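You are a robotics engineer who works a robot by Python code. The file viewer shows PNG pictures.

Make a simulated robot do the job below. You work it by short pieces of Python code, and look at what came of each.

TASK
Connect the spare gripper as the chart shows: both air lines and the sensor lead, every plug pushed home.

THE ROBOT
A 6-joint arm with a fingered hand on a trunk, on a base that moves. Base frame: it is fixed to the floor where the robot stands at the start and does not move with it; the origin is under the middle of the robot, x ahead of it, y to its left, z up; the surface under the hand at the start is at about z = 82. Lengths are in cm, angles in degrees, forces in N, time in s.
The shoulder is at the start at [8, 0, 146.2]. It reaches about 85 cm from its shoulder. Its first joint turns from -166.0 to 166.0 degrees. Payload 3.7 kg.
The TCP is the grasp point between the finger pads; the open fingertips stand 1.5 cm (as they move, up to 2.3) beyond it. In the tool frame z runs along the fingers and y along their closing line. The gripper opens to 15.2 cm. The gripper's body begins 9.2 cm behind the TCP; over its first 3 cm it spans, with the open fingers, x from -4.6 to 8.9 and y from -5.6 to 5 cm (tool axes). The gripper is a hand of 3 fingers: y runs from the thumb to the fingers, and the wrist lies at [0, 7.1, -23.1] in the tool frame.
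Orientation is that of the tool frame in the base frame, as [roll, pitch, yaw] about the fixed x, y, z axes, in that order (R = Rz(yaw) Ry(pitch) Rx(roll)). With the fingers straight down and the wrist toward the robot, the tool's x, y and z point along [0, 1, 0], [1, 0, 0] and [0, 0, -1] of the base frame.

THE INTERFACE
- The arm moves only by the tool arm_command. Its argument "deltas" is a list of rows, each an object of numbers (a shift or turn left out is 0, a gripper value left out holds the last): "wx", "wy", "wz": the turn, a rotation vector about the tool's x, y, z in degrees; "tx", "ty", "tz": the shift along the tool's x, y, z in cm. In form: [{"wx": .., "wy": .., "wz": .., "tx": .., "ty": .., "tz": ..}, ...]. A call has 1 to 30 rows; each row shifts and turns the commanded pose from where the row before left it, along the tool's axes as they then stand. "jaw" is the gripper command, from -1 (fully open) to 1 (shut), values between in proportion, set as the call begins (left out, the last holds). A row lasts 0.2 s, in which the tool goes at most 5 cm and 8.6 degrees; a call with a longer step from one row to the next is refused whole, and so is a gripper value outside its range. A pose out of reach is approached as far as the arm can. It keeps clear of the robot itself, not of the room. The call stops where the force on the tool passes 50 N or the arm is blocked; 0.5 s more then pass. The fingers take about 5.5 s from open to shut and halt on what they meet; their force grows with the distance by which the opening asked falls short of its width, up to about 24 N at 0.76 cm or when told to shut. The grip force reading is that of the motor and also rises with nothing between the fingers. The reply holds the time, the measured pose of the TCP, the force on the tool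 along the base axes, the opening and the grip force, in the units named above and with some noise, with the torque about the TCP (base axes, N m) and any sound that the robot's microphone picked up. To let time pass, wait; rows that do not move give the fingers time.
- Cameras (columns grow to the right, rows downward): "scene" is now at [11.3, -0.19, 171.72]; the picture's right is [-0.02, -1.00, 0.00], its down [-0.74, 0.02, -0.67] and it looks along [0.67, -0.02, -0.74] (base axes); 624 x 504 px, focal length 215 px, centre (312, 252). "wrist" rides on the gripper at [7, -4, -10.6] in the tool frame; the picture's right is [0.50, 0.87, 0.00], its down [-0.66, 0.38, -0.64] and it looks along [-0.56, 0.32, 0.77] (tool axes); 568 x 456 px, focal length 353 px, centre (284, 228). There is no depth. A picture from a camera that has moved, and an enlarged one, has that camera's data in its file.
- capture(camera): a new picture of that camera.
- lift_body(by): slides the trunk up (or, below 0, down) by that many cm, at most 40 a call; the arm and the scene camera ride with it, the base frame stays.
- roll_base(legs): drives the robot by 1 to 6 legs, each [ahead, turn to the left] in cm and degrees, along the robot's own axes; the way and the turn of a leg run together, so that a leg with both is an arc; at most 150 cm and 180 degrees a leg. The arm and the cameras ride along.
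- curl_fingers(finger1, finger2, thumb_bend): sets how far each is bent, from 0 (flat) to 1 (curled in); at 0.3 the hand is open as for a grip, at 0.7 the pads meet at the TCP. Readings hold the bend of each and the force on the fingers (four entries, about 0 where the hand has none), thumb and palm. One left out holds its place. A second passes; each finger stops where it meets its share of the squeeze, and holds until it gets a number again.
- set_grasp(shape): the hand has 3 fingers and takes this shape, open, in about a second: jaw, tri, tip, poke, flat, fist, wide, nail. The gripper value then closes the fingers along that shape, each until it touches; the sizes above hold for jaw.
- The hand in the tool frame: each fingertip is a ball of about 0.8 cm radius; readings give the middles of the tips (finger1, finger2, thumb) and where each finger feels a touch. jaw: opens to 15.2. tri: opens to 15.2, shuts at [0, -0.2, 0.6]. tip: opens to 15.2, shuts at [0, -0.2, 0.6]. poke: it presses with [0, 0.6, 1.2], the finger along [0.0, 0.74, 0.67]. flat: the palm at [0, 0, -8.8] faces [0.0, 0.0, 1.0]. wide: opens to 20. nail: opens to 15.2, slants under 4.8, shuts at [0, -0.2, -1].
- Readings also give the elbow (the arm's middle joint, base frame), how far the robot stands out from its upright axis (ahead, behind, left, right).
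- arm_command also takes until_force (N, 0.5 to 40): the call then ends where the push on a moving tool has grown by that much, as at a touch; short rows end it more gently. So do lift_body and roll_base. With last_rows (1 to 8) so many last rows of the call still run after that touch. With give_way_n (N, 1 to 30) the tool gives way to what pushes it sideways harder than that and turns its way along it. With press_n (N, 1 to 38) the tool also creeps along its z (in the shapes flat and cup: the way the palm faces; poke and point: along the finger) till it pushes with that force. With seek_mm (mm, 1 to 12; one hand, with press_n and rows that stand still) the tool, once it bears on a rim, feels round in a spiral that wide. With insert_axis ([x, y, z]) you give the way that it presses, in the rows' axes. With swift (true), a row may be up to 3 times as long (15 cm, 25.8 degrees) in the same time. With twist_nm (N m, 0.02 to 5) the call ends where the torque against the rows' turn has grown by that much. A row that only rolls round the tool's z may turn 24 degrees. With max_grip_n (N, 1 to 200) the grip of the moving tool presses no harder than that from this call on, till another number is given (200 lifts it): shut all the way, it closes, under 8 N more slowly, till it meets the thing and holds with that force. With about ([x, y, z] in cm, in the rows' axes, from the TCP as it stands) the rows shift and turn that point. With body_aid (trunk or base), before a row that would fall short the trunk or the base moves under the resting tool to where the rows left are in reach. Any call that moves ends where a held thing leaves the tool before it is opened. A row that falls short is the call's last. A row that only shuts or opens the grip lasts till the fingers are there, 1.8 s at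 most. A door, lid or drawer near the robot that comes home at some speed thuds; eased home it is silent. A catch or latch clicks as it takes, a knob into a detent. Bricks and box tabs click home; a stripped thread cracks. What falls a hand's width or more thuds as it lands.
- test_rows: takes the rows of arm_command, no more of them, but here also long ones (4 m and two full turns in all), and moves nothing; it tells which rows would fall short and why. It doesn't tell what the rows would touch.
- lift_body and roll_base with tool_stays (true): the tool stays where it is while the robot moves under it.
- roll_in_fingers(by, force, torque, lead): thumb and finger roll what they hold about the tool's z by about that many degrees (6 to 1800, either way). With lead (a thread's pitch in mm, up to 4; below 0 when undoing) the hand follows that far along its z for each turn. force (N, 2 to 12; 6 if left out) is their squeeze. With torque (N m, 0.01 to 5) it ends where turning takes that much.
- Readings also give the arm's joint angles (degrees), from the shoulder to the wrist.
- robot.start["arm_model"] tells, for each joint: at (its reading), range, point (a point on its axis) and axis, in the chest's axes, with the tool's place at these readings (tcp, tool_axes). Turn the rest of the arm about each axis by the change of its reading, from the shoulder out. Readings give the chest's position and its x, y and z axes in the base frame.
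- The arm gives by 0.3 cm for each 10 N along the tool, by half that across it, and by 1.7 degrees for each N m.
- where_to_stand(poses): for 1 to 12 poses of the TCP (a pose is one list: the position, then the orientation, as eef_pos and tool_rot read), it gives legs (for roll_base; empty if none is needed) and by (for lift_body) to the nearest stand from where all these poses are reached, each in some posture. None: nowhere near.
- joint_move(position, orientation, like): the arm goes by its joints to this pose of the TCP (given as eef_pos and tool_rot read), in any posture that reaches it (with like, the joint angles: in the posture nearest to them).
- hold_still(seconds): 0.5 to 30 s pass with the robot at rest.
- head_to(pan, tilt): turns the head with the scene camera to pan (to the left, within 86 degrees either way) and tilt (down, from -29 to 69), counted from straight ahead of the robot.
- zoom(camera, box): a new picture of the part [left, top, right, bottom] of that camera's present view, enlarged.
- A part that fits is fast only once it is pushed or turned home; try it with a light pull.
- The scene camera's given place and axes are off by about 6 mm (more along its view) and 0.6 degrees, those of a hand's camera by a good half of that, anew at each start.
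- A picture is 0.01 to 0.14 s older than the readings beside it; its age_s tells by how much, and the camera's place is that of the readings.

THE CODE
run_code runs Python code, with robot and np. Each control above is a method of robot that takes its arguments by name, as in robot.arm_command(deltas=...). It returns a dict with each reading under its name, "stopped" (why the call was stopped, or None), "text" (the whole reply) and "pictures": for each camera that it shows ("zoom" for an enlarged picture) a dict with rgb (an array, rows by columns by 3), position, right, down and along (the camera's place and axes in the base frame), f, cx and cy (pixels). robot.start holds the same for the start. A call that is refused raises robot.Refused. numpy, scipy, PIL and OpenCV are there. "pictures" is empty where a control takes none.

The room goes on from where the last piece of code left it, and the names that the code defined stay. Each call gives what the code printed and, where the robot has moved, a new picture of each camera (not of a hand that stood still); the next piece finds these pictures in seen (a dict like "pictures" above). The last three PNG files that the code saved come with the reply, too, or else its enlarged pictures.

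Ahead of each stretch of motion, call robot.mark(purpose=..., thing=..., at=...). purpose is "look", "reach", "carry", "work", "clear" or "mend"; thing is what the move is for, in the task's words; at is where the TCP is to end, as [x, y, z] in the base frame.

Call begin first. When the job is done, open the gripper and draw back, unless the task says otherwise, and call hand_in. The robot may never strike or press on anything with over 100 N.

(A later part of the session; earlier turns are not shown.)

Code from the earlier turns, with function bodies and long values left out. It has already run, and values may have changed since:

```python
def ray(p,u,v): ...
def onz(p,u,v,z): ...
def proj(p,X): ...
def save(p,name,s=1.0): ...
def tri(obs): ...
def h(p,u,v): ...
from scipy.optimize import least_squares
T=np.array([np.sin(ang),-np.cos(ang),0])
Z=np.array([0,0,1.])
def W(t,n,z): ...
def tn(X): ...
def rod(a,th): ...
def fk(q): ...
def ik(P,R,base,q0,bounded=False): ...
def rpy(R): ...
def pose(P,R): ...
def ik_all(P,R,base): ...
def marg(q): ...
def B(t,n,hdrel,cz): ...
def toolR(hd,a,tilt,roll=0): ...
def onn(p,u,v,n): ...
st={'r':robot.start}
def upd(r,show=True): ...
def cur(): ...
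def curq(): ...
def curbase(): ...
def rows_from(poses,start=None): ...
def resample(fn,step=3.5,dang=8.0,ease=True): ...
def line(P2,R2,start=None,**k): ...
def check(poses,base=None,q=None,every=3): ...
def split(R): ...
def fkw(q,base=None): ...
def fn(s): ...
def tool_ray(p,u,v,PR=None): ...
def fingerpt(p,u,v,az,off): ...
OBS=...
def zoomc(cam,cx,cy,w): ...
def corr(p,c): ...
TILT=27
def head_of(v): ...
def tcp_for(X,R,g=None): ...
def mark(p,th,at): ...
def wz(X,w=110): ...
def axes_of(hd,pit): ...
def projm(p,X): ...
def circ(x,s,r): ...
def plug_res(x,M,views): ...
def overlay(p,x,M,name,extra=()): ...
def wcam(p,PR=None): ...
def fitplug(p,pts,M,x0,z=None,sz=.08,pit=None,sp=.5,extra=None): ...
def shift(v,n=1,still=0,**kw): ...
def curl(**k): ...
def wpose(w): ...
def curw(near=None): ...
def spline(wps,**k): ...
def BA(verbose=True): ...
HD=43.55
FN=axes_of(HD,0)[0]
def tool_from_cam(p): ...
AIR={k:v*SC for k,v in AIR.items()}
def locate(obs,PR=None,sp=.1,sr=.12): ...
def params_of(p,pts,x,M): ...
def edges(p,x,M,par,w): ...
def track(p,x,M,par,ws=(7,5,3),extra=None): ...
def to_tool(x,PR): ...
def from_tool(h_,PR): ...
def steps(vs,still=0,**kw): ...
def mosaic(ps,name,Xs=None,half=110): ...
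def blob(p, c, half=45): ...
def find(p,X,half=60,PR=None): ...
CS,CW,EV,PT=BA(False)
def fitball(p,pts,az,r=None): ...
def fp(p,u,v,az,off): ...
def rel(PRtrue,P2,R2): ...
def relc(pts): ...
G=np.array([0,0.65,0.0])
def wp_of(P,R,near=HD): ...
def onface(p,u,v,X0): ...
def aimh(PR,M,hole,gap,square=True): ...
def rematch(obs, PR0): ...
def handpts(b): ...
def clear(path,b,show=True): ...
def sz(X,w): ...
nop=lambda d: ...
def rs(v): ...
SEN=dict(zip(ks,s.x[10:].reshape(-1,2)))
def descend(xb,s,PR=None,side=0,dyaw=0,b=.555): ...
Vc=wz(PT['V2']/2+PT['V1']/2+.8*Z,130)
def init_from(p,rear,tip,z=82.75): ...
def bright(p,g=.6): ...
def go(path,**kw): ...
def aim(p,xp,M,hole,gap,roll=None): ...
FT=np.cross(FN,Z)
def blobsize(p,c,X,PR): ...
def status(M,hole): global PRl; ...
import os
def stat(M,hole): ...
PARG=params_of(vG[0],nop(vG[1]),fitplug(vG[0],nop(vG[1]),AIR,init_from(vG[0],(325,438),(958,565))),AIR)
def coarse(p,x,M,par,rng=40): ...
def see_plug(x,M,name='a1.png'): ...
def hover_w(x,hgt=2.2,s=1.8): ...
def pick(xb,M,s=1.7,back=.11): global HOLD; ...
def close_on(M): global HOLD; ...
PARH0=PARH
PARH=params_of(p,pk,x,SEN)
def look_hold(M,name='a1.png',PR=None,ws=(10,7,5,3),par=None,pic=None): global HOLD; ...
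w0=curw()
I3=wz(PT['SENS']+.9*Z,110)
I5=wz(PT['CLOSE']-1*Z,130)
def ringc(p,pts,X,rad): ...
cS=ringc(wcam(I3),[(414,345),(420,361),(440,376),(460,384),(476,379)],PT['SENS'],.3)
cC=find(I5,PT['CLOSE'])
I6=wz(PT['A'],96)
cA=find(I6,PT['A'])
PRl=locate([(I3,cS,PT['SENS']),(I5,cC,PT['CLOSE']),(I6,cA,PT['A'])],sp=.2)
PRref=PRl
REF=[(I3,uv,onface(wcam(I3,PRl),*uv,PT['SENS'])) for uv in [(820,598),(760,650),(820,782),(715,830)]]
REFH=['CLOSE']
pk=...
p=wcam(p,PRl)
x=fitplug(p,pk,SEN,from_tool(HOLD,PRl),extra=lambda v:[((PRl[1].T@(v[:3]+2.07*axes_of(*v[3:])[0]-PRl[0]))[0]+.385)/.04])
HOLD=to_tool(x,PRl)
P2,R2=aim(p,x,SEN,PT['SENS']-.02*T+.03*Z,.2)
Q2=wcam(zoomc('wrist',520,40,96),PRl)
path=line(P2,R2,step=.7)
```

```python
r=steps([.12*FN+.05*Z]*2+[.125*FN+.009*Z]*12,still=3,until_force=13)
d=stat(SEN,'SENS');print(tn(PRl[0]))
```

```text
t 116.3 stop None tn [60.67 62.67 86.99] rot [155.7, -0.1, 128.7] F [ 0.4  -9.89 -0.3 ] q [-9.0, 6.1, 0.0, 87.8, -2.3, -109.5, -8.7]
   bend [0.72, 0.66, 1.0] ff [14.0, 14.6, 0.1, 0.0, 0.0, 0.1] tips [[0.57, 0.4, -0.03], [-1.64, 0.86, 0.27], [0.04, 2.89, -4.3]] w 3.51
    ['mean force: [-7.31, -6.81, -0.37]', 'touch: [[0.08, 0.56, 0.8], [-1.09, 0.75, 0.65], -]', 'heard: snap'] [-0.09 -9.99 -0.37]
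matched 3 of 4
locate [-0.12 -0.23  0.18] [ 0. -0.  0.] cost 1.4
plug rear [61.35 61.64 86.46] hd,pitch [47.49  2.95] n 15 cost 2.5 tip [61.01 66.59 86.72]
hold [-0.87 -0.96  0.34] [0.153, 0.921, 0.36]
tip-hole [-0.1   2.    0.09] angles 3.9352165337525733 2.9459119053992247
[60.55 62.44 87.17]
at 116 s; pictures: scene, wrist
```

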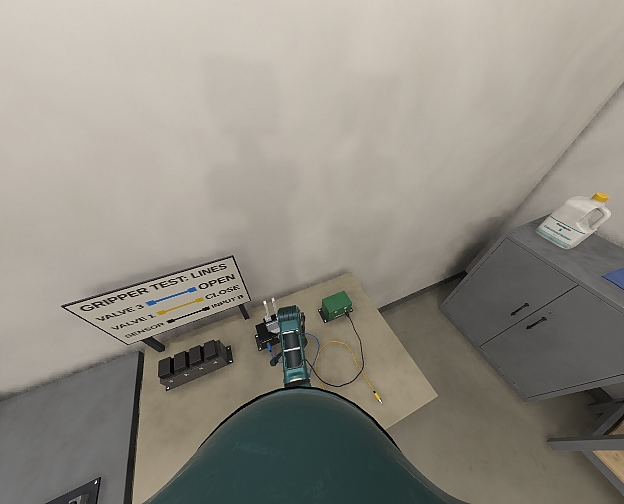

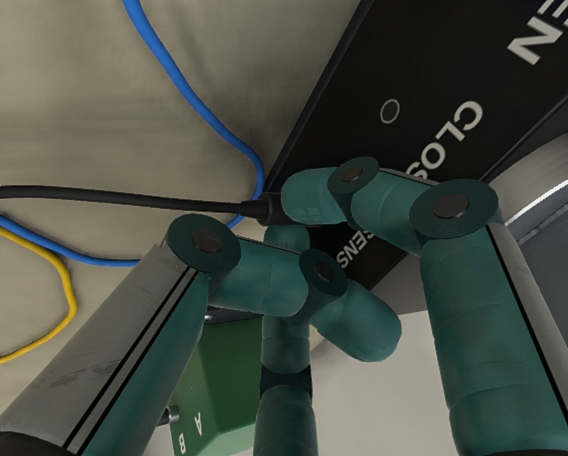

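```python
r=steps([-.25*FN-.04*Z]*3+[-.1*FN],still=3)
def where():
    obs=rematch(REF,PRref)
    for k in REFH:
        q=wz(PT[k],130);c=find(q,PT[k],70)
        if c is not None: obs.append((q,c,PT[k]))
    PR=locate(obs,sp=.2);print('tool',tn(PR[0]));return PR
PRl=where()
q=wcam(zoomc('wrist',290,208,104),PRl);overlay(bright(q,.5),np.r_[PT['SENS']-3.55*FN,HD,0],SEN,'a1.png')
```

```text
t 118.0 stop None tn [60.68 62.63 86.98] rot [155.0, 0.0, 128.8] F [0.19 0.92 0.3 ] q [-8.8, 5.2, 0.0, 88.9, -2.3, -109.0, -9.1]
   bend [0.72, 0.66, 1.0] ff [9.7, 10.8, 0.1, 0.0, 0.0, 0.0] tips [[0.57, 0.4, -0.03], [-1.64, 0.86, 0.27], [0.04, 2.89, -4.3]] w 3.53
    ['mean force: [0.94, 0.12, -0.23]', 'touch: [[0.15, 0.55, 0.85], [-1.05, 0.83, 0.68], -]'] [ 0.56  0.76 -0.23]
matched 3 of 4
locate [-0.13 -0.23  0.18] [-0.   -0.    0.01] cost 1.4
tool [60.56 62.4  87.16]
at 118 s; pictures: scene, wrist, a1.png
```

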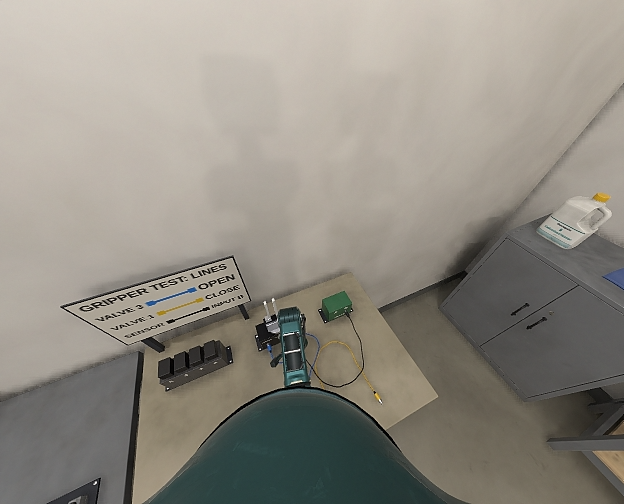

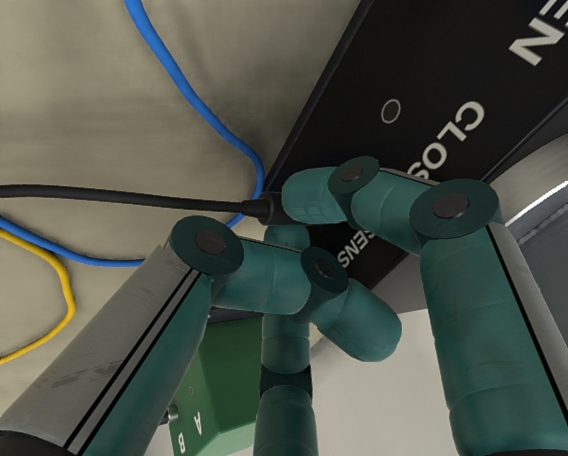

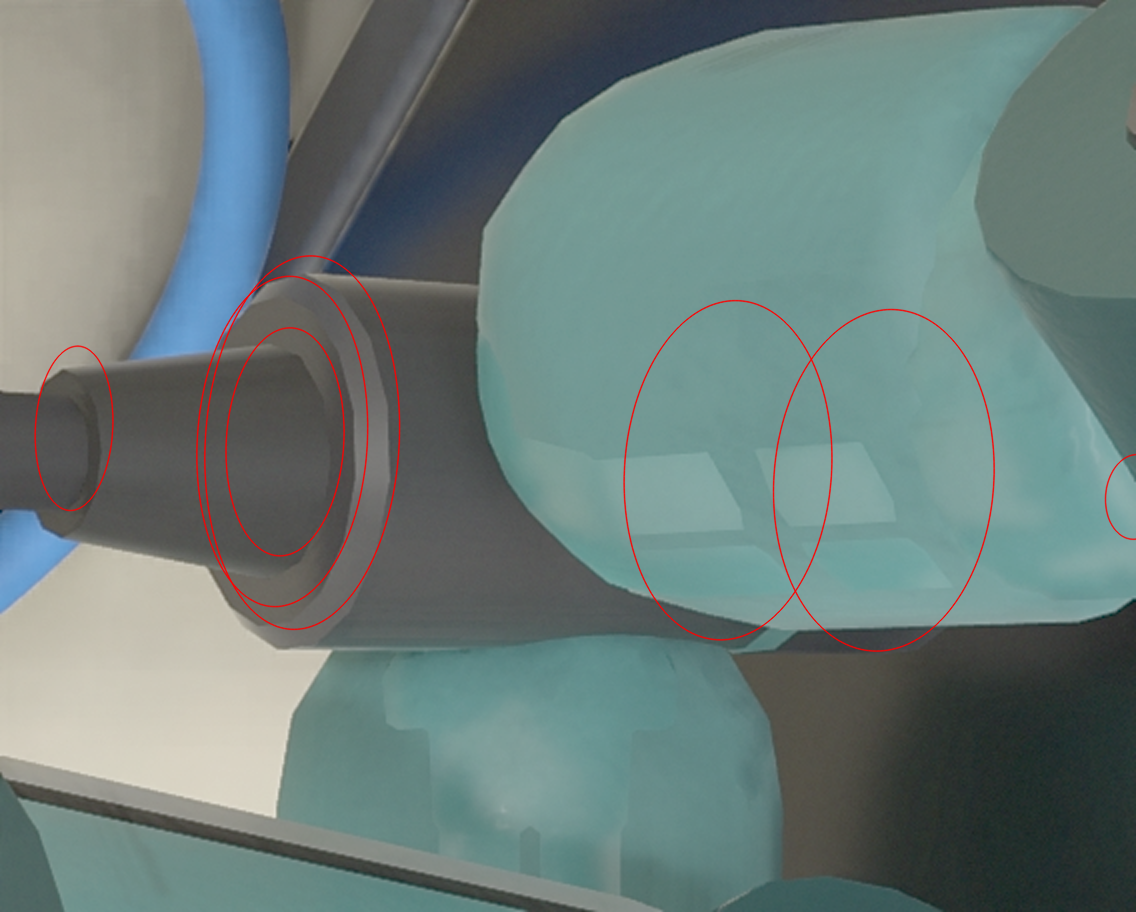

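```python
pk=dict(rr=[(68,369),(92,398),(101,450),(92,505),(62,536),(40,520)],rb=[(275,346),(315,385),(331,450),(318,525),(275,574)],rf=[(292,297),(338,350),(356,430),(345,535),(310,600),(262,623)],ch=[(308,273),(366,335),(389,430),(378,545),(335,625),(280,648),(230,605)],side=[(380,278),(465,284),(330,649),(720,650)],bc=[(768,632),(750,644)],cf=[(938,630),(918,645)])
x=fitplug(q,pk,SEN,np.r_[PT['SENS']-3.55*FN,HD,0]);f=axes_of(*x[3:])[0];print('collar-hole',tn(x[:3]+3.5*f-PT['SENS']))
def seat(p,pts,M,hole):
    def rs(v):
        f=axes_of(v[1],v[2])[0];return np.r_[plug_res(np.r_[hole+v[3]*FT+v[4]*Z-v[0]*f,v[1:3]],M,[(p,pts)])/.012,v[3:]/.02]
    s=least_squares(rs,[3.55,HD,0,0,0]);print('stands out',s.x[0].round(3),s.x[1]-HD,s.x[2:],round(s.cost,1))
seat(q,pk,SEN,PT['SENS'])
seat(Q2,dict(rb=[(540,9)],rf=[(420,72),(505,89),(610,69)],ch=[(347,53),(408,123),(498,144),(620,121)],bc=[(805,424),(918,409),(1040,351)],cf=[(920,533),(1030,520)],side=[(500,207),(680,368)]),AIR,PT['OPEN'])
```

```text
plug rear [61.16 60.99 86.69] hd,pitch [45.03 -0.1 ] sd [0.05 0.01 0.04 0.48 0.35] cost 3.7
collar-hole [-0.04 -0.1   0.06]
stands out 3.556 1.5192412920362486 [0.03 0.   0.02] 5.2
stands out 3.645 -0.3240069152566747 [2.06 0.01 0.  ] 1.0
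at 118 s; pictures: none, as the robot has not moved
```

```python
r=steps([-.13*FN],still=2)
mark('clear','sensor lead plug',cur()[0]-2*FN+3*Z)
r=curl(finger1=0.672,finger2=0.63)
w0=curw()
path=spline([(w0[0],w0[1]-1.0,w0[2]+1.8,w0[3]),(59.5,57,91.5,65,TILT,0,6),(57.5,51,91.5,130,TILT,0,4),(55,45,90,188,TILT,0,0)],step=3.5,dang=8.3)
check(path,every=0);clear(path[2:],.635)
mark('reach','blue air line plug',W(54,38,83))
r=go(path)
Y1=sz(PT['CLOSE']-2*FN,52);Y2=sz(PT['B']-2*FN-2*T,40)
save(zoomc('scene',320,360,150),'a2.png',1.6);save(bright(Y1,.7),'a1.png',2)
```

```text
t 118.6 stop None tn [60.61 62.39 86.95] rot [154.9, -0.1, 129.0] F [-0.03  3.89  0.5 ] q [-8.7, 5.0, 0.0, 89.2, -2.3, -109.1, -9.3]
   bend [0.72, 0.66, 1.0] ff [8.5, 8.3, 0.0, 0.0, 0.0, 0.0] tips [[0.6, 0.21, 0.01], [-1.64, 0.86, 0.27], [0.04, 2.89, -4.3]] w 3.49
    ['mean force: [2.29, 2.17, 0.68]', 'touch: [[0.1, 0.65, 0.96], [-1.18, 0.86, 0.93], -]'] [0.   3.15 0.68]
t 119.7 stop None tn [60.59 62.33 87.07] rot [155.0, -0.1, 129.0] F [ 0.06  0.36 -0.2 ] q [-8.7, 5.0, 0.0, 89.2, -2.3, -109.2, -9.3]
   bend [0.67, 0.63, 1.0] ff [0.0, 0.0, 0.1, 0.0, 0.0, 0.0] tips [[1.17, 0.68, 0.59], [-1.91, 1.05, 0.53], [0.01, 3.05, -4.0]] w 3.73
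    None 0.1
min margin 3.33540080090431
clearance,row,box,point (3.89, 0, 2, 4)
t 124.1 stop None tn [55.34 45.38 89.78] rot [152.8, -0.2, -81.9] F [-0.3  0.7  0.7] q [-9.4, -12.6, 0.0, 113.1, -5.1, -88.7, -157.7]
   bend [0.67, 0.63, 1.0] ff [0.0, 0.0, 0.1, 0.0, 0.0, 0.0] tips [[1.17, 0.68, 0.59], [-1.91, 1.05, 0.53], [0.01, 3.05, -4.0]] w 3.75
at 124 s; pictures: scene, wrist, a2.png, a1.png
```

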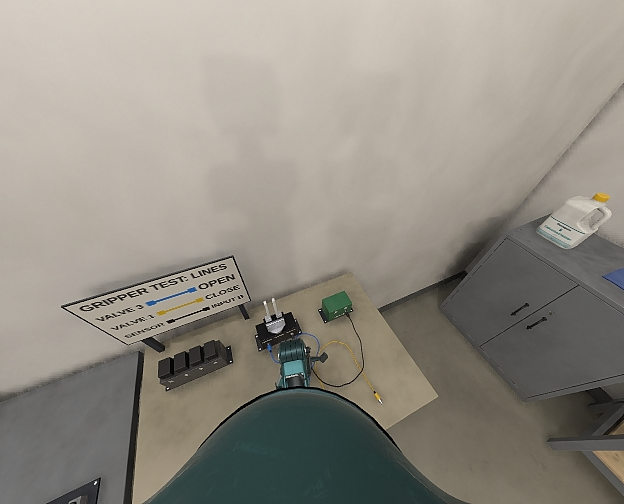

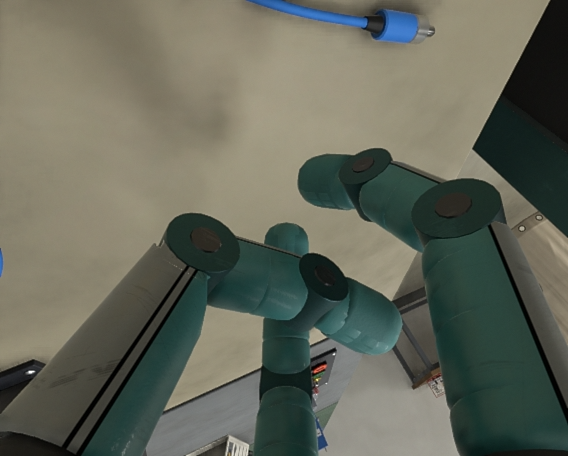

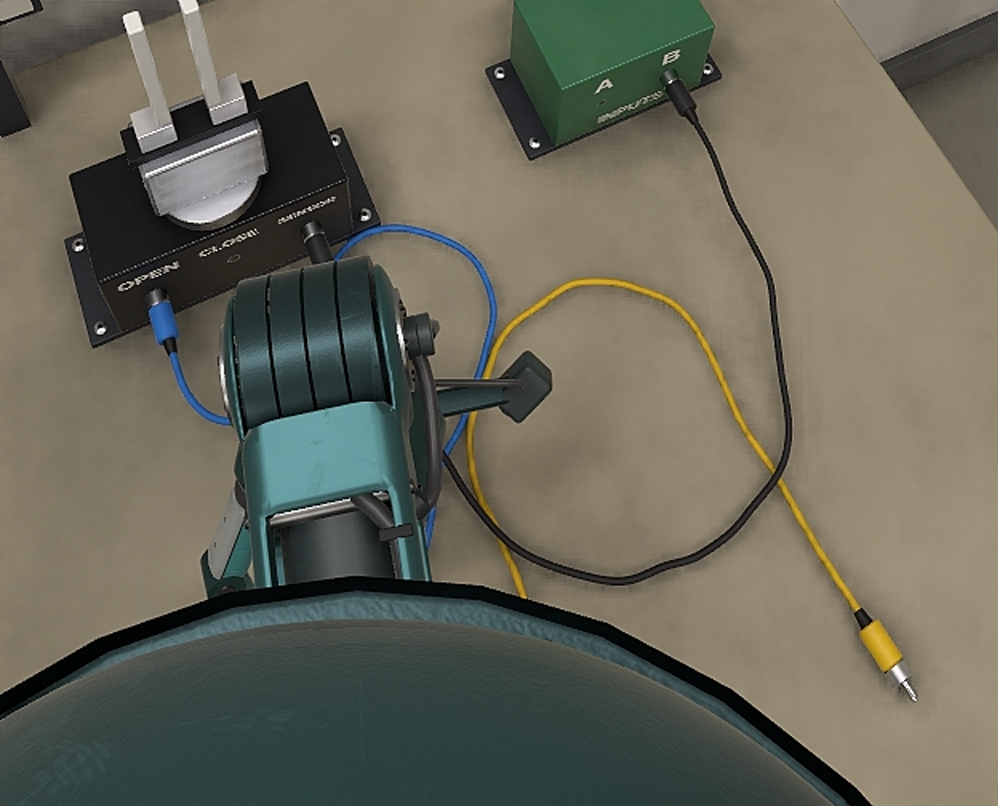

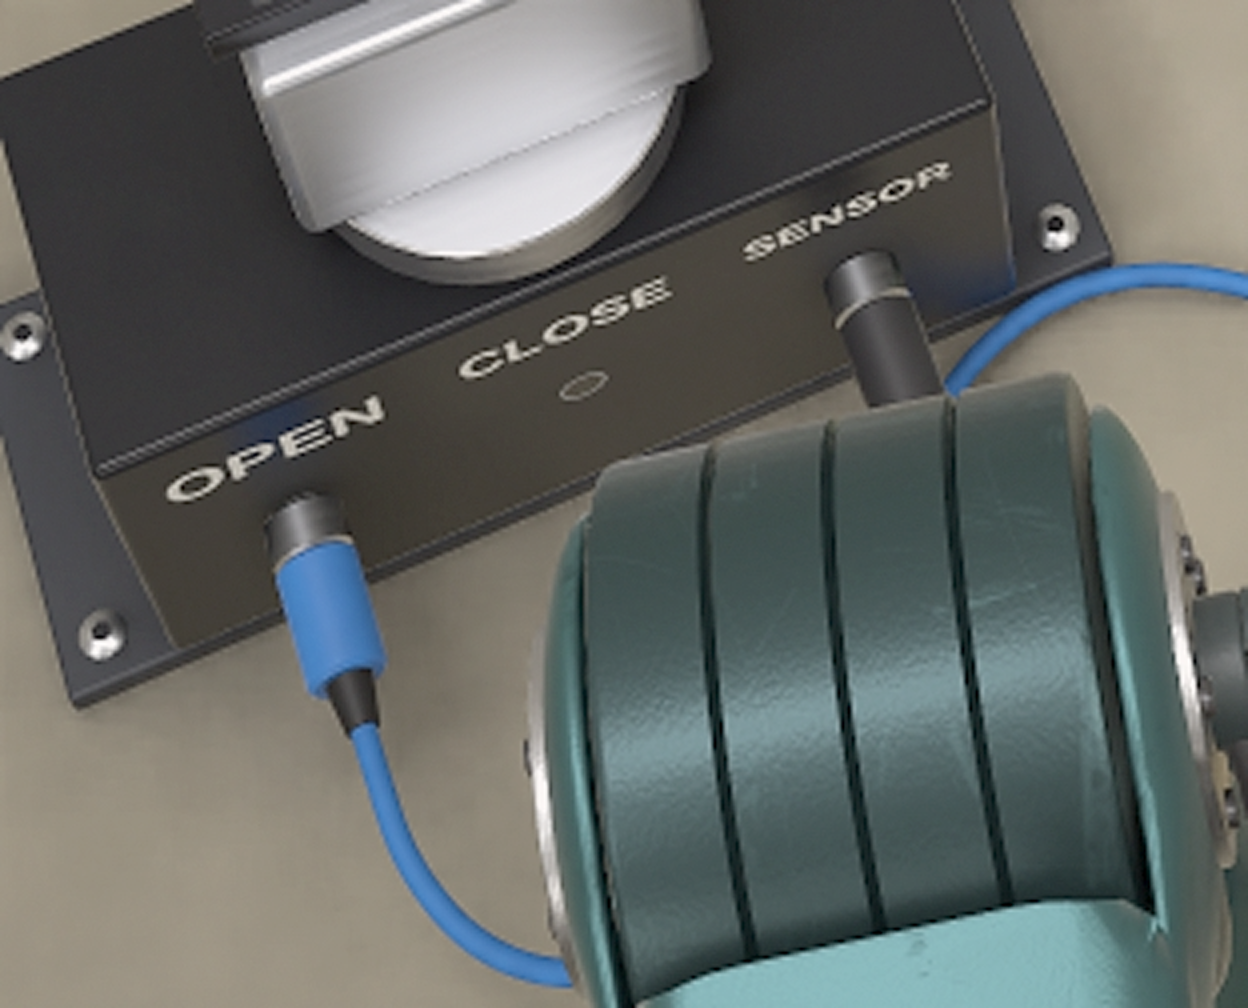

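```python
Wn=wcam(seen['wrist']);xb=init_from(Wn,(2*369,2*23),(2*434,2*32));xb=see_plug(xb,AIR)
if xb[3]<0: xb[3]+=360
for hg in (2.2,0):
    path=spline([hover_w(xb,hg)],step=2.5);print(check(path,every=0));print(robot.test_rows(deltas=rows_from(path))['text'])
```

```text
len 4.37
plug rear [57.36 38.46 82.87] hd,pitch [-154.34    0.92] n 29 cost 5.7 tip [55.99 34.2  82.94]
min margin -10.989404372337816
[  -1.68  -24.15  111.2     0.67  -74.07 -182.99]
would fall short: row 4, 5 (row 4: joint 6 at its end (1 is at the shoulder); short by 2.0 cm and 4.0 degrees; no clear posture reaches the last pose from here; it does with the tool turned by [-4.0, -14.0, 5.0] degrees about the base axes; with body_aid the robot looks for a place from which the rows are in reach)
fingertips at the last pose, as now bent (base frame): [[66.0, -17.0, 84.7], [64.4, -14.4, 84.8], [65.5, -15.9, 89.8]]
min margin -11.046953804718669
[  -1.68  -23.33  105.82    0.69  -69.51 -183.05]
would fall short: row 4, 5, 6 (row 4: joint 6 at its end (1 is at the shoulder); short by 0.3 cm and 1.0 degrees; no clear posture reaches the last pose from here; it does with the tool turned by [-4.0, -14.0, 5.0] degrees about the base axes; with body_aid the robot looks for a place from which the rows are in reach)
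fingertips at the last pose, as now bent (base frame): [[66.0, -17.0, 82.5], [64.4, -14.4, 82.7], [65.5, -15.9, 87.6]]
at 124 s; pictures: scene, wrist, a1.png
```

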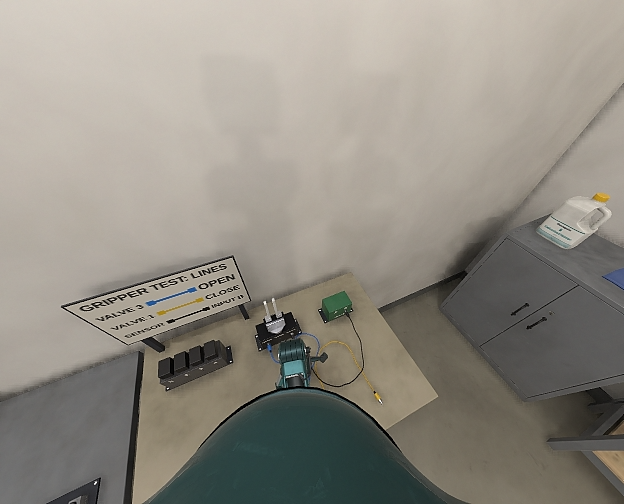

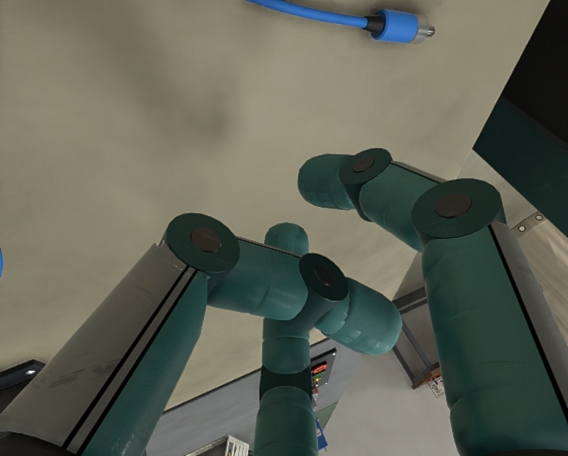

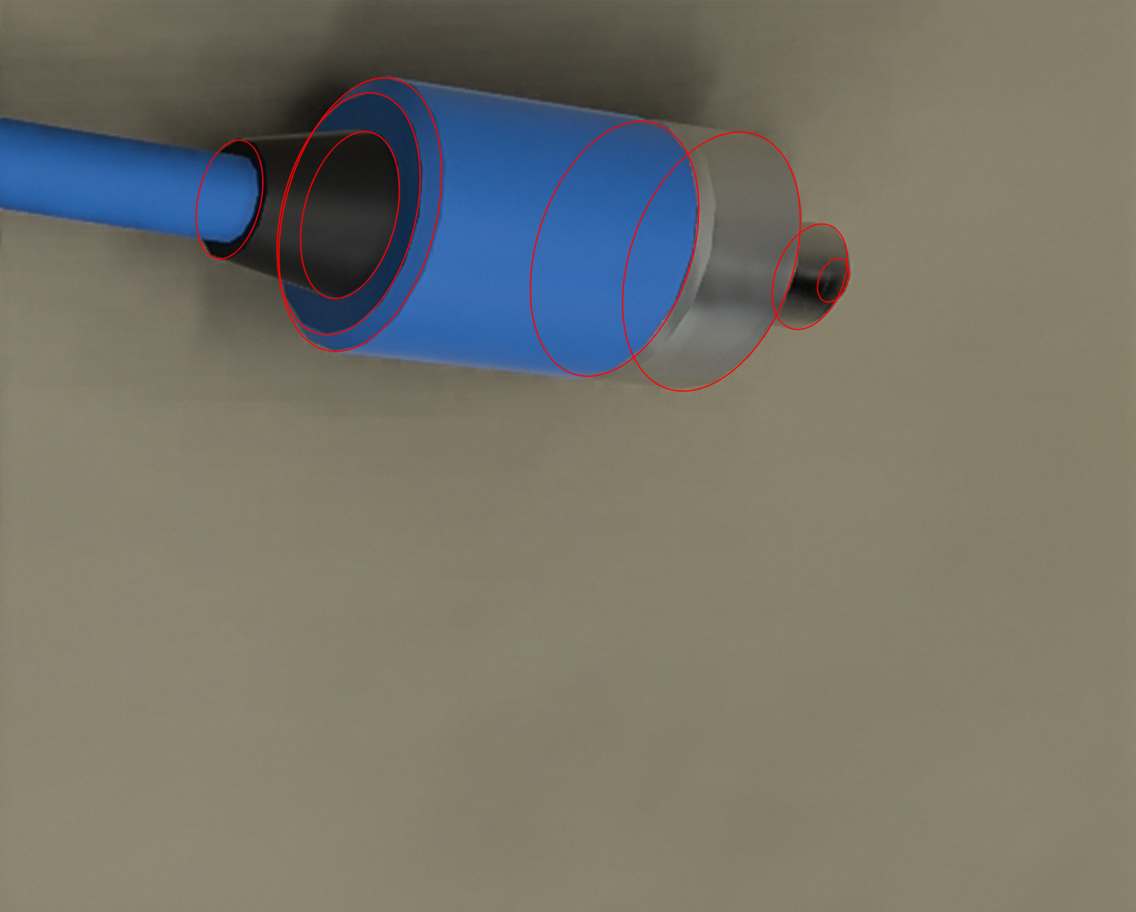

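```python
b=curbase();nb=(b[0],b[1],b[2]-34,b[3]);q=ik(*cur(),nb,curq()+[-40,0,0,0,0,10])[0];print(q)
print(check(spline([hover_w(xb,0)],step=2.5),base=nb,q=q,every=0),ik_all(W(27.8,63.3,86.6),toolR(HD,90,TILT),nb))
mark('reach','blue air line plug',W(*hover_w(xb,0)[:3]))
r=upd(robot.roll_base(legs=[[0,-34]],tool_stays=True));print(r['robot x, y, heading'],r['text'].split('\n')[-1])
r=curl(finger1=.555,finger2=.555)
path=spline([hover_w(xb)],step=2.5);check(path,every=0);r=go(path)
xb=see_plug(xb,AIR)
```

```text
[ -53.56   -8.39  109.45   -7.02  -90.33 -148.16]
min margin 4.600129977711532
[ -50.54  -19.96  103.67   -2.83  -71.02 -167.4 ] [array([-95.69,  30.18,  49.53,   8.19, -89.86,  38.49]), array([ -95.69,   30.17,   49.55, -171.82,   89.87, -141.51])]
t 131.6 stop stopped in leg 1: the robot was blocked (the scanner: something stands in the base's way); the commanded pose is now the measured one tn [55.42 45.48 89.62] rot [153.1, -0.3, -82.6] F [ 0.29 -0.42 -0.4 ] q [-46.7, -9.6, 0.0, 110.4, -7.1, -89.7, -148.7]
   bend [0.67, 0.63, 1.0] ff [0.0, 0.0, 0.0, 0.0, 0.0, 0.0] tips [[1.17, 0.68, 0.59], [-1.91, 1.05, 0.53], [0.01, 3.05, -4.0]] w 3.75
[48.29, -22.59, -7.3] stopped in leg 1: the robot was blocked (the scanner: something stands in the base's way); the commanded pose is now the measured one
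t 132.7 stop None tn [55.42 45.48 89.62] rot [153.1, -0.3, -82.6] F [0.2  0.36 0.  ] q [-46.7, -9.6, 0.0, 110.4, -7.1, -89.7, -148.7]
   bend [0.55, 0.55, 1.0] ff [0.0, 0.0, 0.0, 0.1, 0.1, 0.0] tips [[3.27, 1.75, 0.59], [-3.19, 1.81, 0.59], [0.01, 3.05, -4.0]] w 4.21
    None 0.1
min margin 2.5155379690594657
t 134.1 stop None tn [56.91 37.23 85.2 ] rot [153.1, 0.0, -64.5] F [-1.43  0.67 -0.5 ] q [-43.3, -22.0, 0.0, 110.3, -2.4, -75.4, -169.3]
   bend [0.55, 0.55, 1.0] ff [0.0, 0.0, 0.1, 0.1, 0.0, 0.0] tips [[3.27, 1.75, 0.59], [-3.19, 1.81, 0.59], [0.01, 3.05, -4.0]] w 4.21
    ['stops so far: 1']
plug rear [57.41 38.55 82.79] hd,pitch [205.51   0.48] n 29 cost 3.9 tip [56.03 34.3  82.83]
at 134 s; pictures: scene, wrist, a1.png
```

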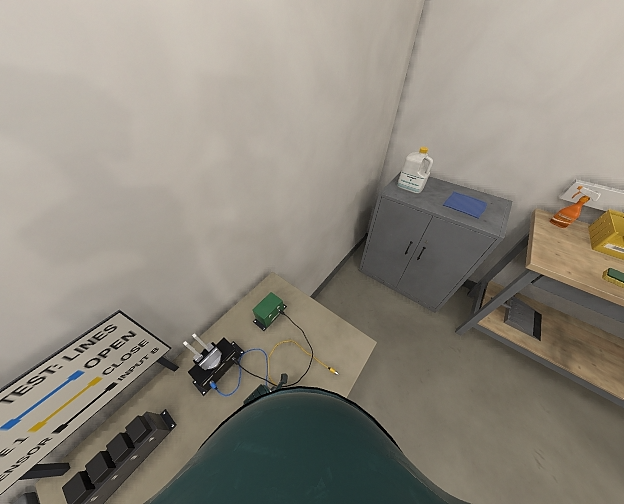

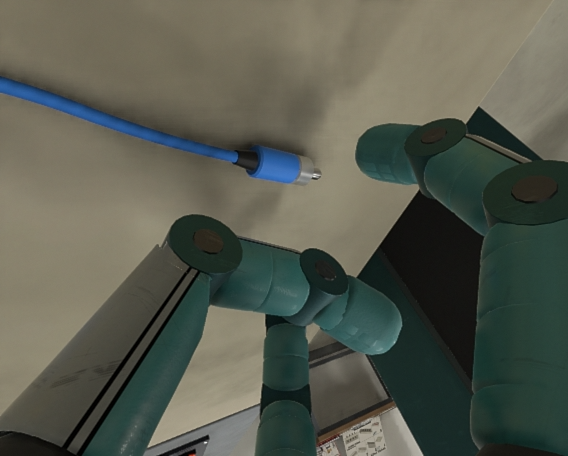

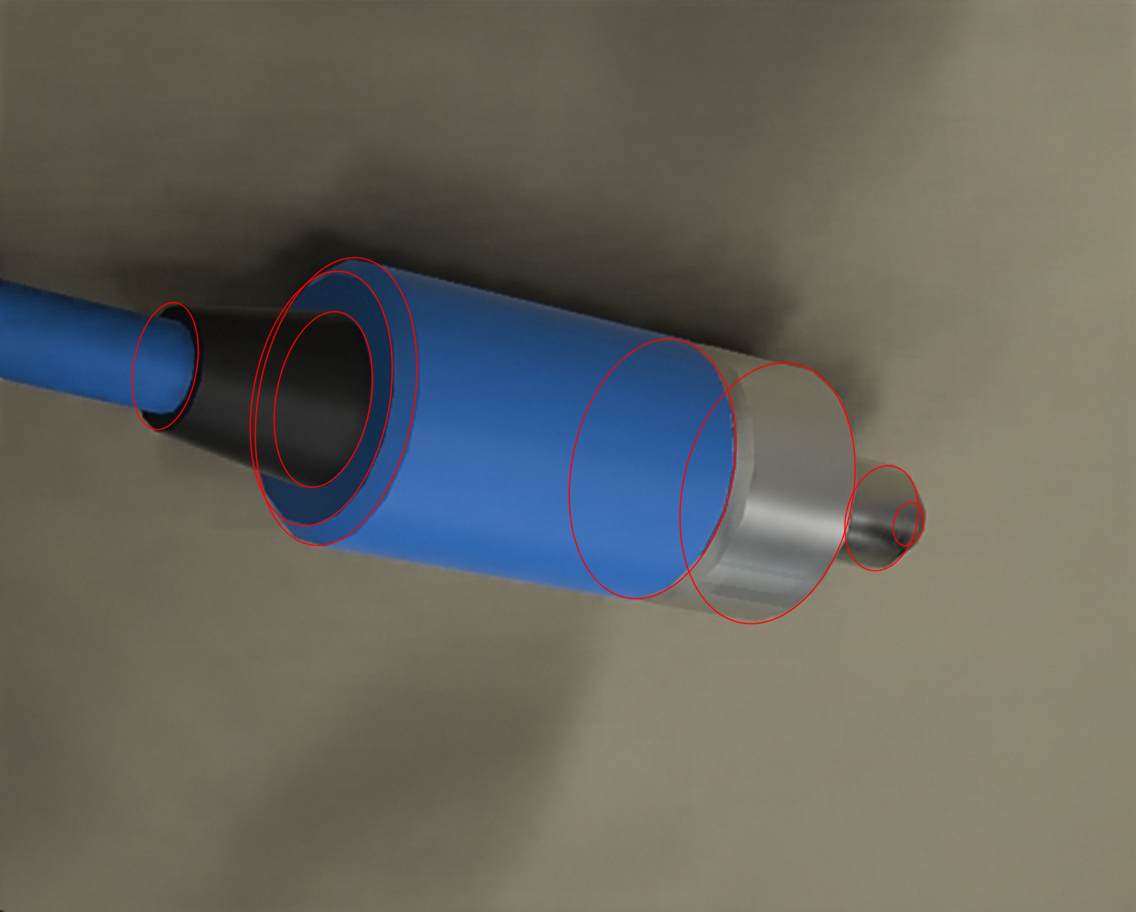

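```python
PARH=PARH0
def pick(xb,M,s=1.7,back=.11):
    path=descend(xb,s);path[-1]=(path[-2][0]+back*Z,path[-2][1])
    r=go(path,until_force=2.5,last_rows=1)
    assert 'a touch' in r['text'] and r['eef_pos'][2]<83.25
    P,R=cur();p=wcam(wz(xb[:3]+2.2*axes_of(*xb[3:])[0],120));zg=(P+R@G)[2]
    x=track(p,coarse(p,xb,M,PARG),M,PARG,(8,6,4,3),lambda v:[(v[2]-zg+.48)/.06,(v[4]-.5)/.5])
    o,f=to_tool(x,(P,R));off=(o+2.2*f)[0];print('off-centre',off.round(3),'height',(zg-x[2]).round(2))
    assert abs(off)<.6
    up=.08 if max(r['finger forces'][:2])>.6 else 0
    if abs(off-.01)>.06 or up: r=steps([(off-.01)*R[:,0]+up*Z],still=1)
    return close_on(M)
p,x=pick(xb,AIR)
```

```text
clearance,row,box,point (16.74, 11, 2, 29)
t 136.9 stop None tn [57.16 37.47 82.81] rot [153.0, 0.0, -64.7] F [0.27 0.57 0.3 ] q [-42.7, -20.7, 0.0, 104.2, -2.3, -70.7, -169.6]
   bend [0.55, 0.55, 1.0] ff [0.0, 0.2, 0.0, 0.0, 0.1, 0.1] tips [[3.2, 1.94, 0.6], [-3.19, 1.81, 0.59], [0.01, 3.05, -4.0]] w 4.22
    ['a touch in row 9; it went on from row 13', 'stops so far: 1']
plug rear [57.33 38.42 82.65] hd,pitch [205.57   0.54] n 30 cost 2.2 tip [55.95 34.16 82.69]
off-centre -0.125 height 0.45
t 137.6 stop None tn [56.98 37.62 82.92] rot [153.0, 0.0, -64.7] F [-0.05 -0.64 -1.  ] q [-43.1, -20.7, 0.0, 104.2, -2.4, -70.7, -169.1]
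   bend [0.55, 0.55, 1.0] ff [0.0, 0.1, 0.0, 0.0, 0.0, 0.0] tips [[3.2, 1.94, 0.6], [-3.19, 1.81, 0.59], [0.01, 3.05, -4.0]] w 4.22
    ['stops so far: 1'] 
t 138.8 stop None tn [56.98 37.62 82.91] rot [153.0, 0.0, -64.7] F [ 0.2   0.64 -1.3 ] q [-43.1, -20.7, 0.0, 104.2, -2.4, -70.7, -169.1]
   bend [0.7, 0.69, 1.0] ff [4.0, 3.8, 0.0, 0.0, 0.0, 0.0] tips [[1.17, 0.68, 0.11], [-1.2, 0.73, 0.06], [0.01, 3.05, -4.0]] w 3.3
    [[0.45, 0.59, 0.19], [-0.66, 0.55, 0.33], None] 4.2
plug rear [57.31 38.69 82.75] hd,pitch [-154.06    0.3 ] n 36 cost 2.1 tip [55.96 34.42 82.77]
hold [-0.02 -1.07 -0.37] [0.011, 0.893, 0.449]
  s,lat,up [1.74 0.45 0.25]
  s,lat,up [ 1.75 -0.66  0.11]
  s,lat,up [1.79 1.17 0.36]
  s,lat,up [ 1.78 -1.2   0.43]
at 139 s; pictures: scene, wrist, a1.png
```

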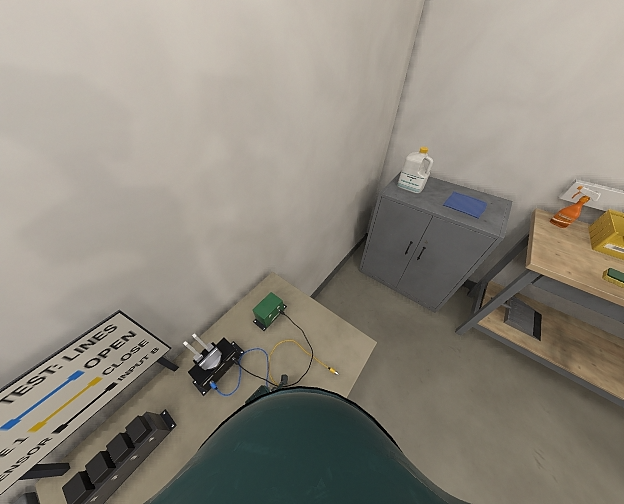

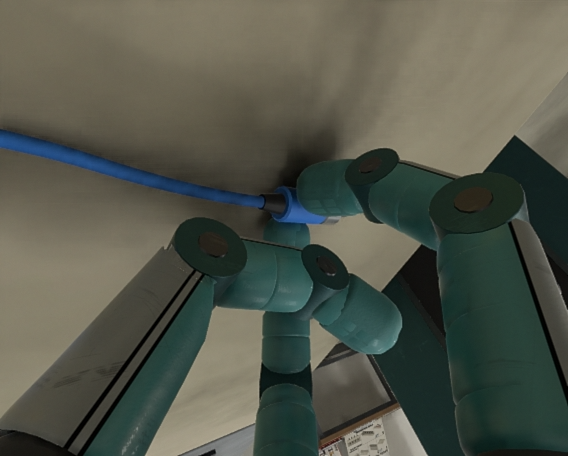

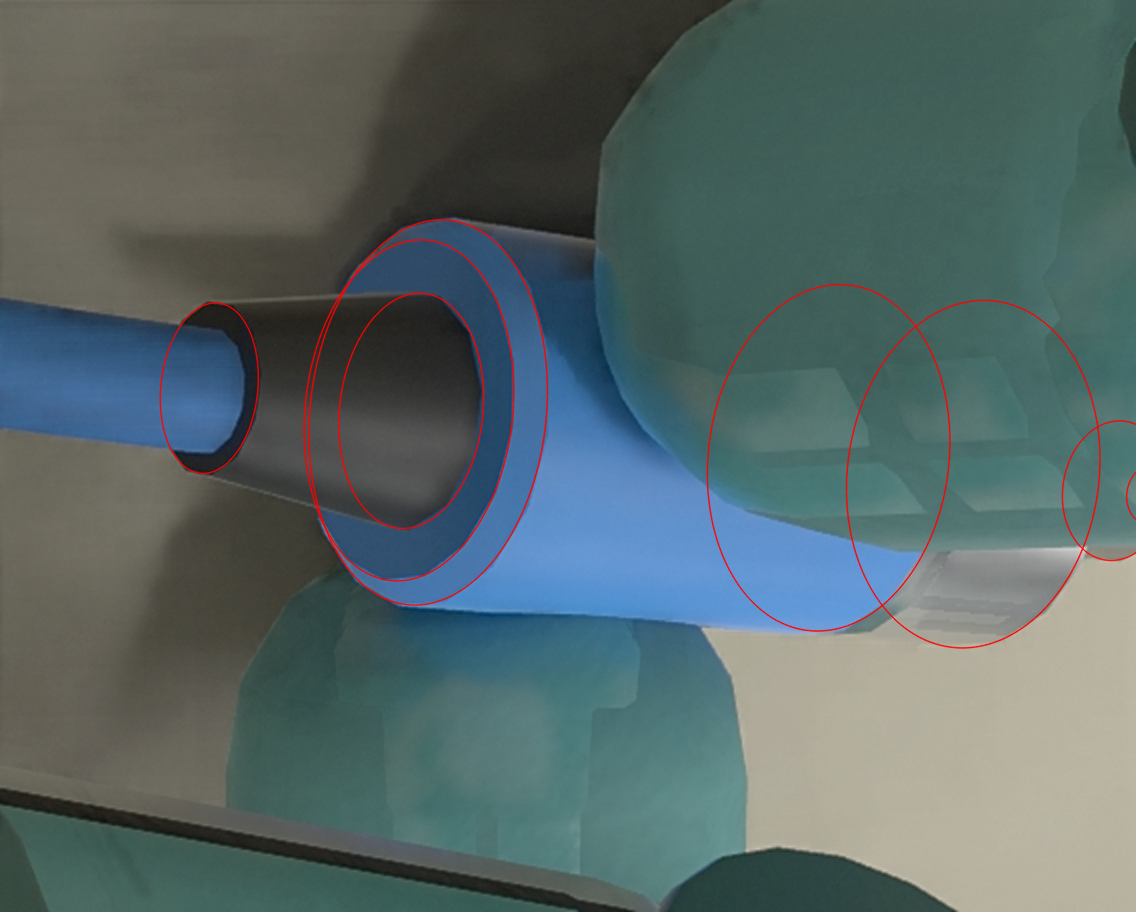

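```python
r=upd(robot.hold_still(seconds=.5));print(r['touch'],r['mean force'])
p,x=look_hold(AIR);relc(r['touch']);relc(r['fingertips'][:2]);os.remove('a1.png');save(np.zeros((4,4,3),np.uint8),'z.png')
```

```text
t 139.3 stop None tn [56.98 37.6  82.91] rot [153.0, 0.0, -64.7] F [-0.22  0.35  0.7 ] q [-43.1, -20.7, 0.0, 104.2, -2.4, -70.7, -169.1]
   bend [0.7, 0.7, 1.0] ff [5.9, 5.6, 0.0, 0.1, 0.0, 0.1] tips [[1.1, 0.71, -0.01], [-1.22, 0.69, 0.0], [-0.05, 2.87, -4.31]] w 3.49
[[0.52, 0.51, 0.35], [-0.7, 0.62, 0.38], None] [0.13, -0.23, 0.07]
plug rear [57.31 38.7  82.74] hd,pitch [-154.43    0.38] n 36 cost 2.5 tip [55.93 34.44 82.77]
hold [-0.03 -1.09 -0.37] [0.005, 0.894, 0.448]
  s,lat,up [1.76 0.54 0.07]
  s,lat,up [ 1.86 -0.68  0.1 ]
  s,lat,up [1.78 1.12 0.49]
  s,lat,up [ 1.75 -1.2   0.47]
at 139 s; pictures: scene, wrist
```

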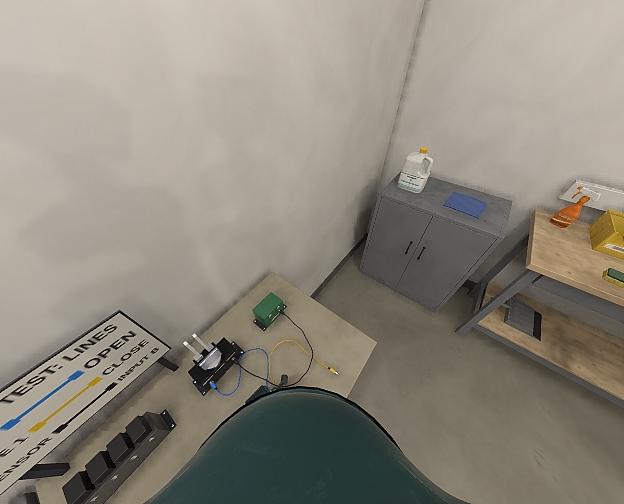

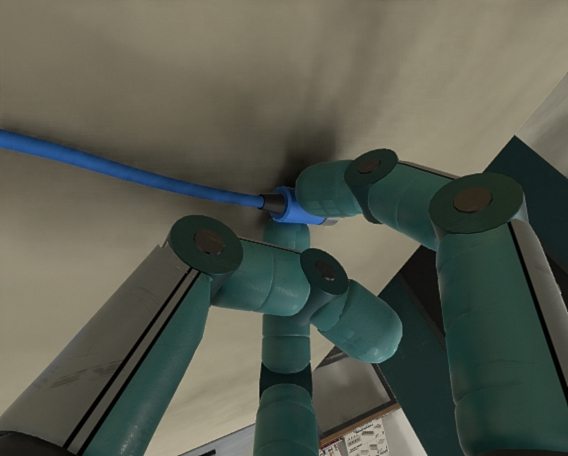

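```python
OBS['V2'].append(('w8',)+h(Vc,283.2,384));OBS['V1'].append(('w8',)+h(Vc,688,307))
PT['V2']=PT['V3']-4.795*FT;PT['V1']=PT['V3']-9.59*FT;PT['V4']=PT['V3']+4.795*FT
P2,R2=aim(p,x,AIR,PT['V3']-.5*T-.55*Z,1.6);w0=curw(205)
path=spline([(w0[0]-.5,w0[1]+.4,85.5,w0[3]-2),(50,40,89,190),(38,45,90,135,TILT,0,2),(29,53,88.5,68,TILT,0,2),wp_of(P2,R2)],step=2.5,dang=8);check(path,every=0);clear(path[1:],.7);print(len(path))
mark('carry','blue air line plug',P2)
r=go(path+[path[-1]])
p,x=look_hold(AIR)
I3=wz(PT['V3']+.9*Z,115);I5=wz(PT['V2']-1*Z,130)
overlay(wcam(I3),None,None,'a2.png',[PT['V3']]);print(find(I3,PT['V3'],90),find(I5,PT['V2'],90))
```

```text
tip-hole [ 28.63 -30.14  -3.3 ] angles -197.98362571090706 0.37584770408654306
min margin 4.2910388847199386
clearance,row,box,point (2.95, 22, 0, 1)
24
t 144.7 stop None tn [27.17 59.33 86.13] rot [154.0, -0.2, 133.6] F [-0.49 -0.37  0.3 ] q [-94.0, 22.7, 0.0, 61.5, 9.6, -94.3, 42.8]
   bend [0.7, 0.7, 1.0] ff [5.8, 5.4, 0.0, 0.1, 0.1, 0.0] tips [[1.1, 0.71, -0.01], [-1.22, 0.69, 0.0], [-0.05, 2.87, -4.31]] w 3.47
    ['touch: [[0.45, 0.51, 0.39], [-0.73, 0.58, 0.31], -]', 'stops so far: 1']
plug rear [27.21 58.18 85.96] hd,pitch [44.18  0.13] n 36 cost 3.9 tip [27.16 62.66 85.97]
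hold [-0.04 -1.1  -0.35] [0.01, 0.9, 0.436]
[495.8  271.11] [737.25 551.46]
at 145 s; pictures: scene, wrist, a1.png, a2.png
```

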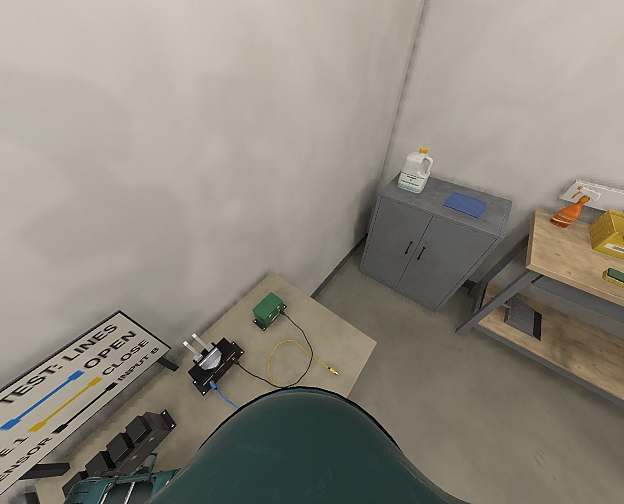

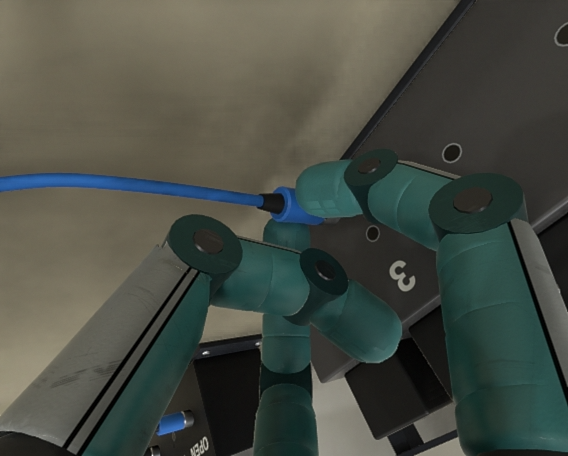

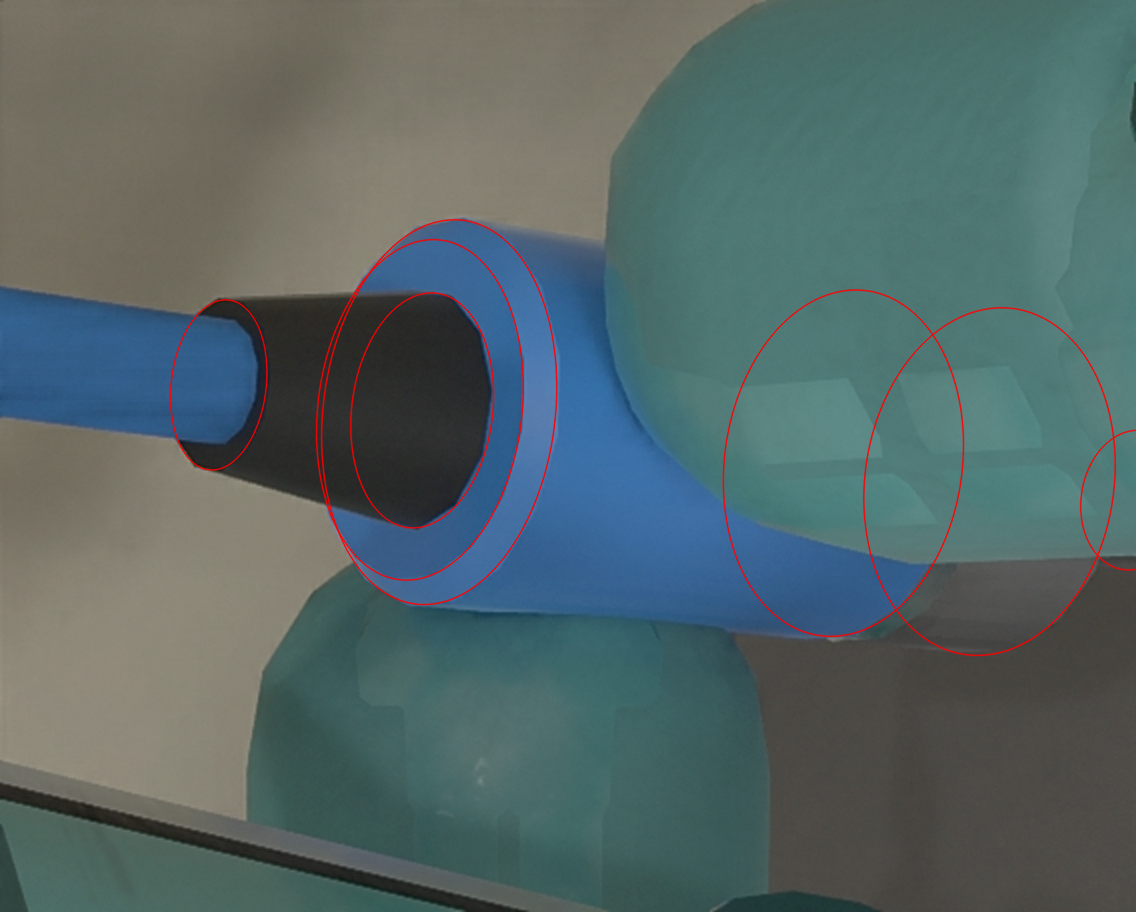

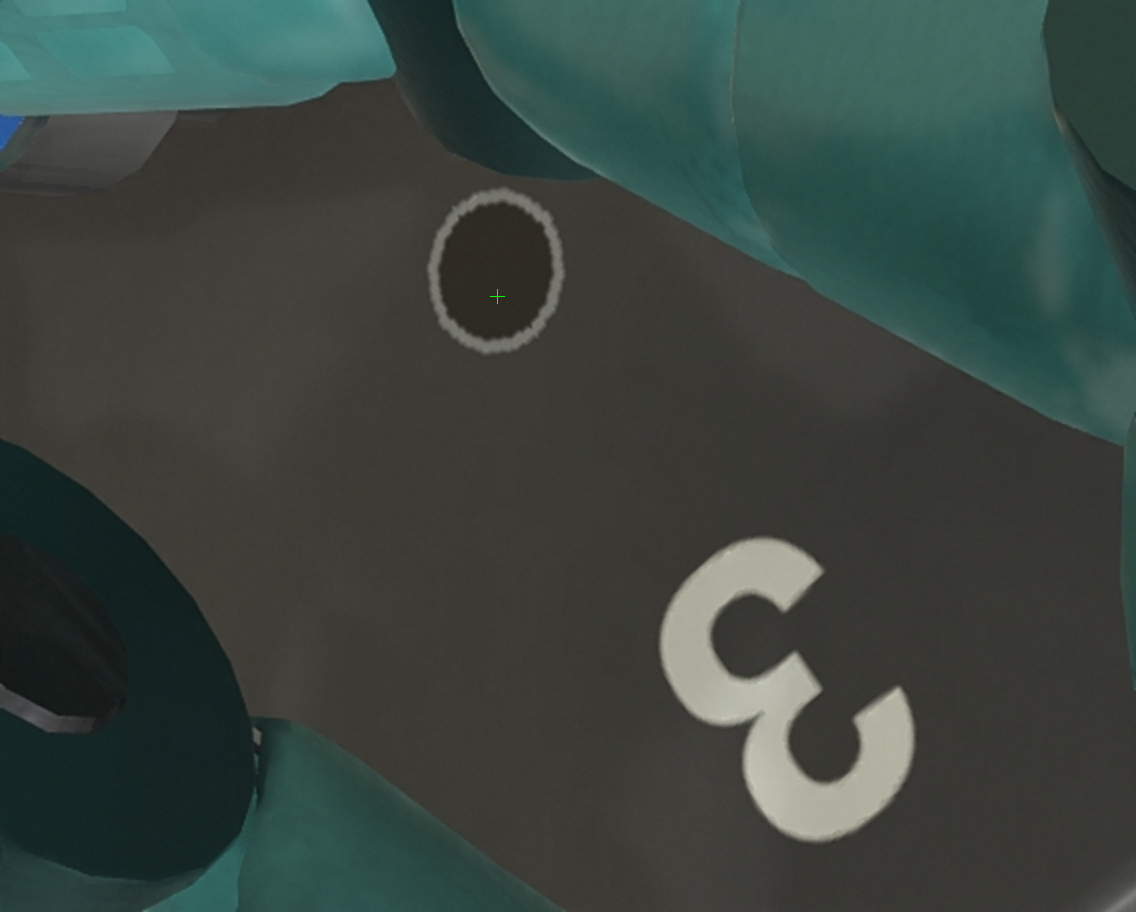

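```python
save(I3,'I3.png') if False else None
print(cur(),curq())
```

```text
(array([61.74, 21.13, 86.13]), array([[-0.69,  0.65,  0.32],
       [ 0.72,  0.62,  0.3 ],
       [ 0.  ,  0.44, -0.9 ]])) [-94.   22.7  61.5   9.6 -94.3  42.8]
at 145 s; pictures: none, as the robot has not moved
```

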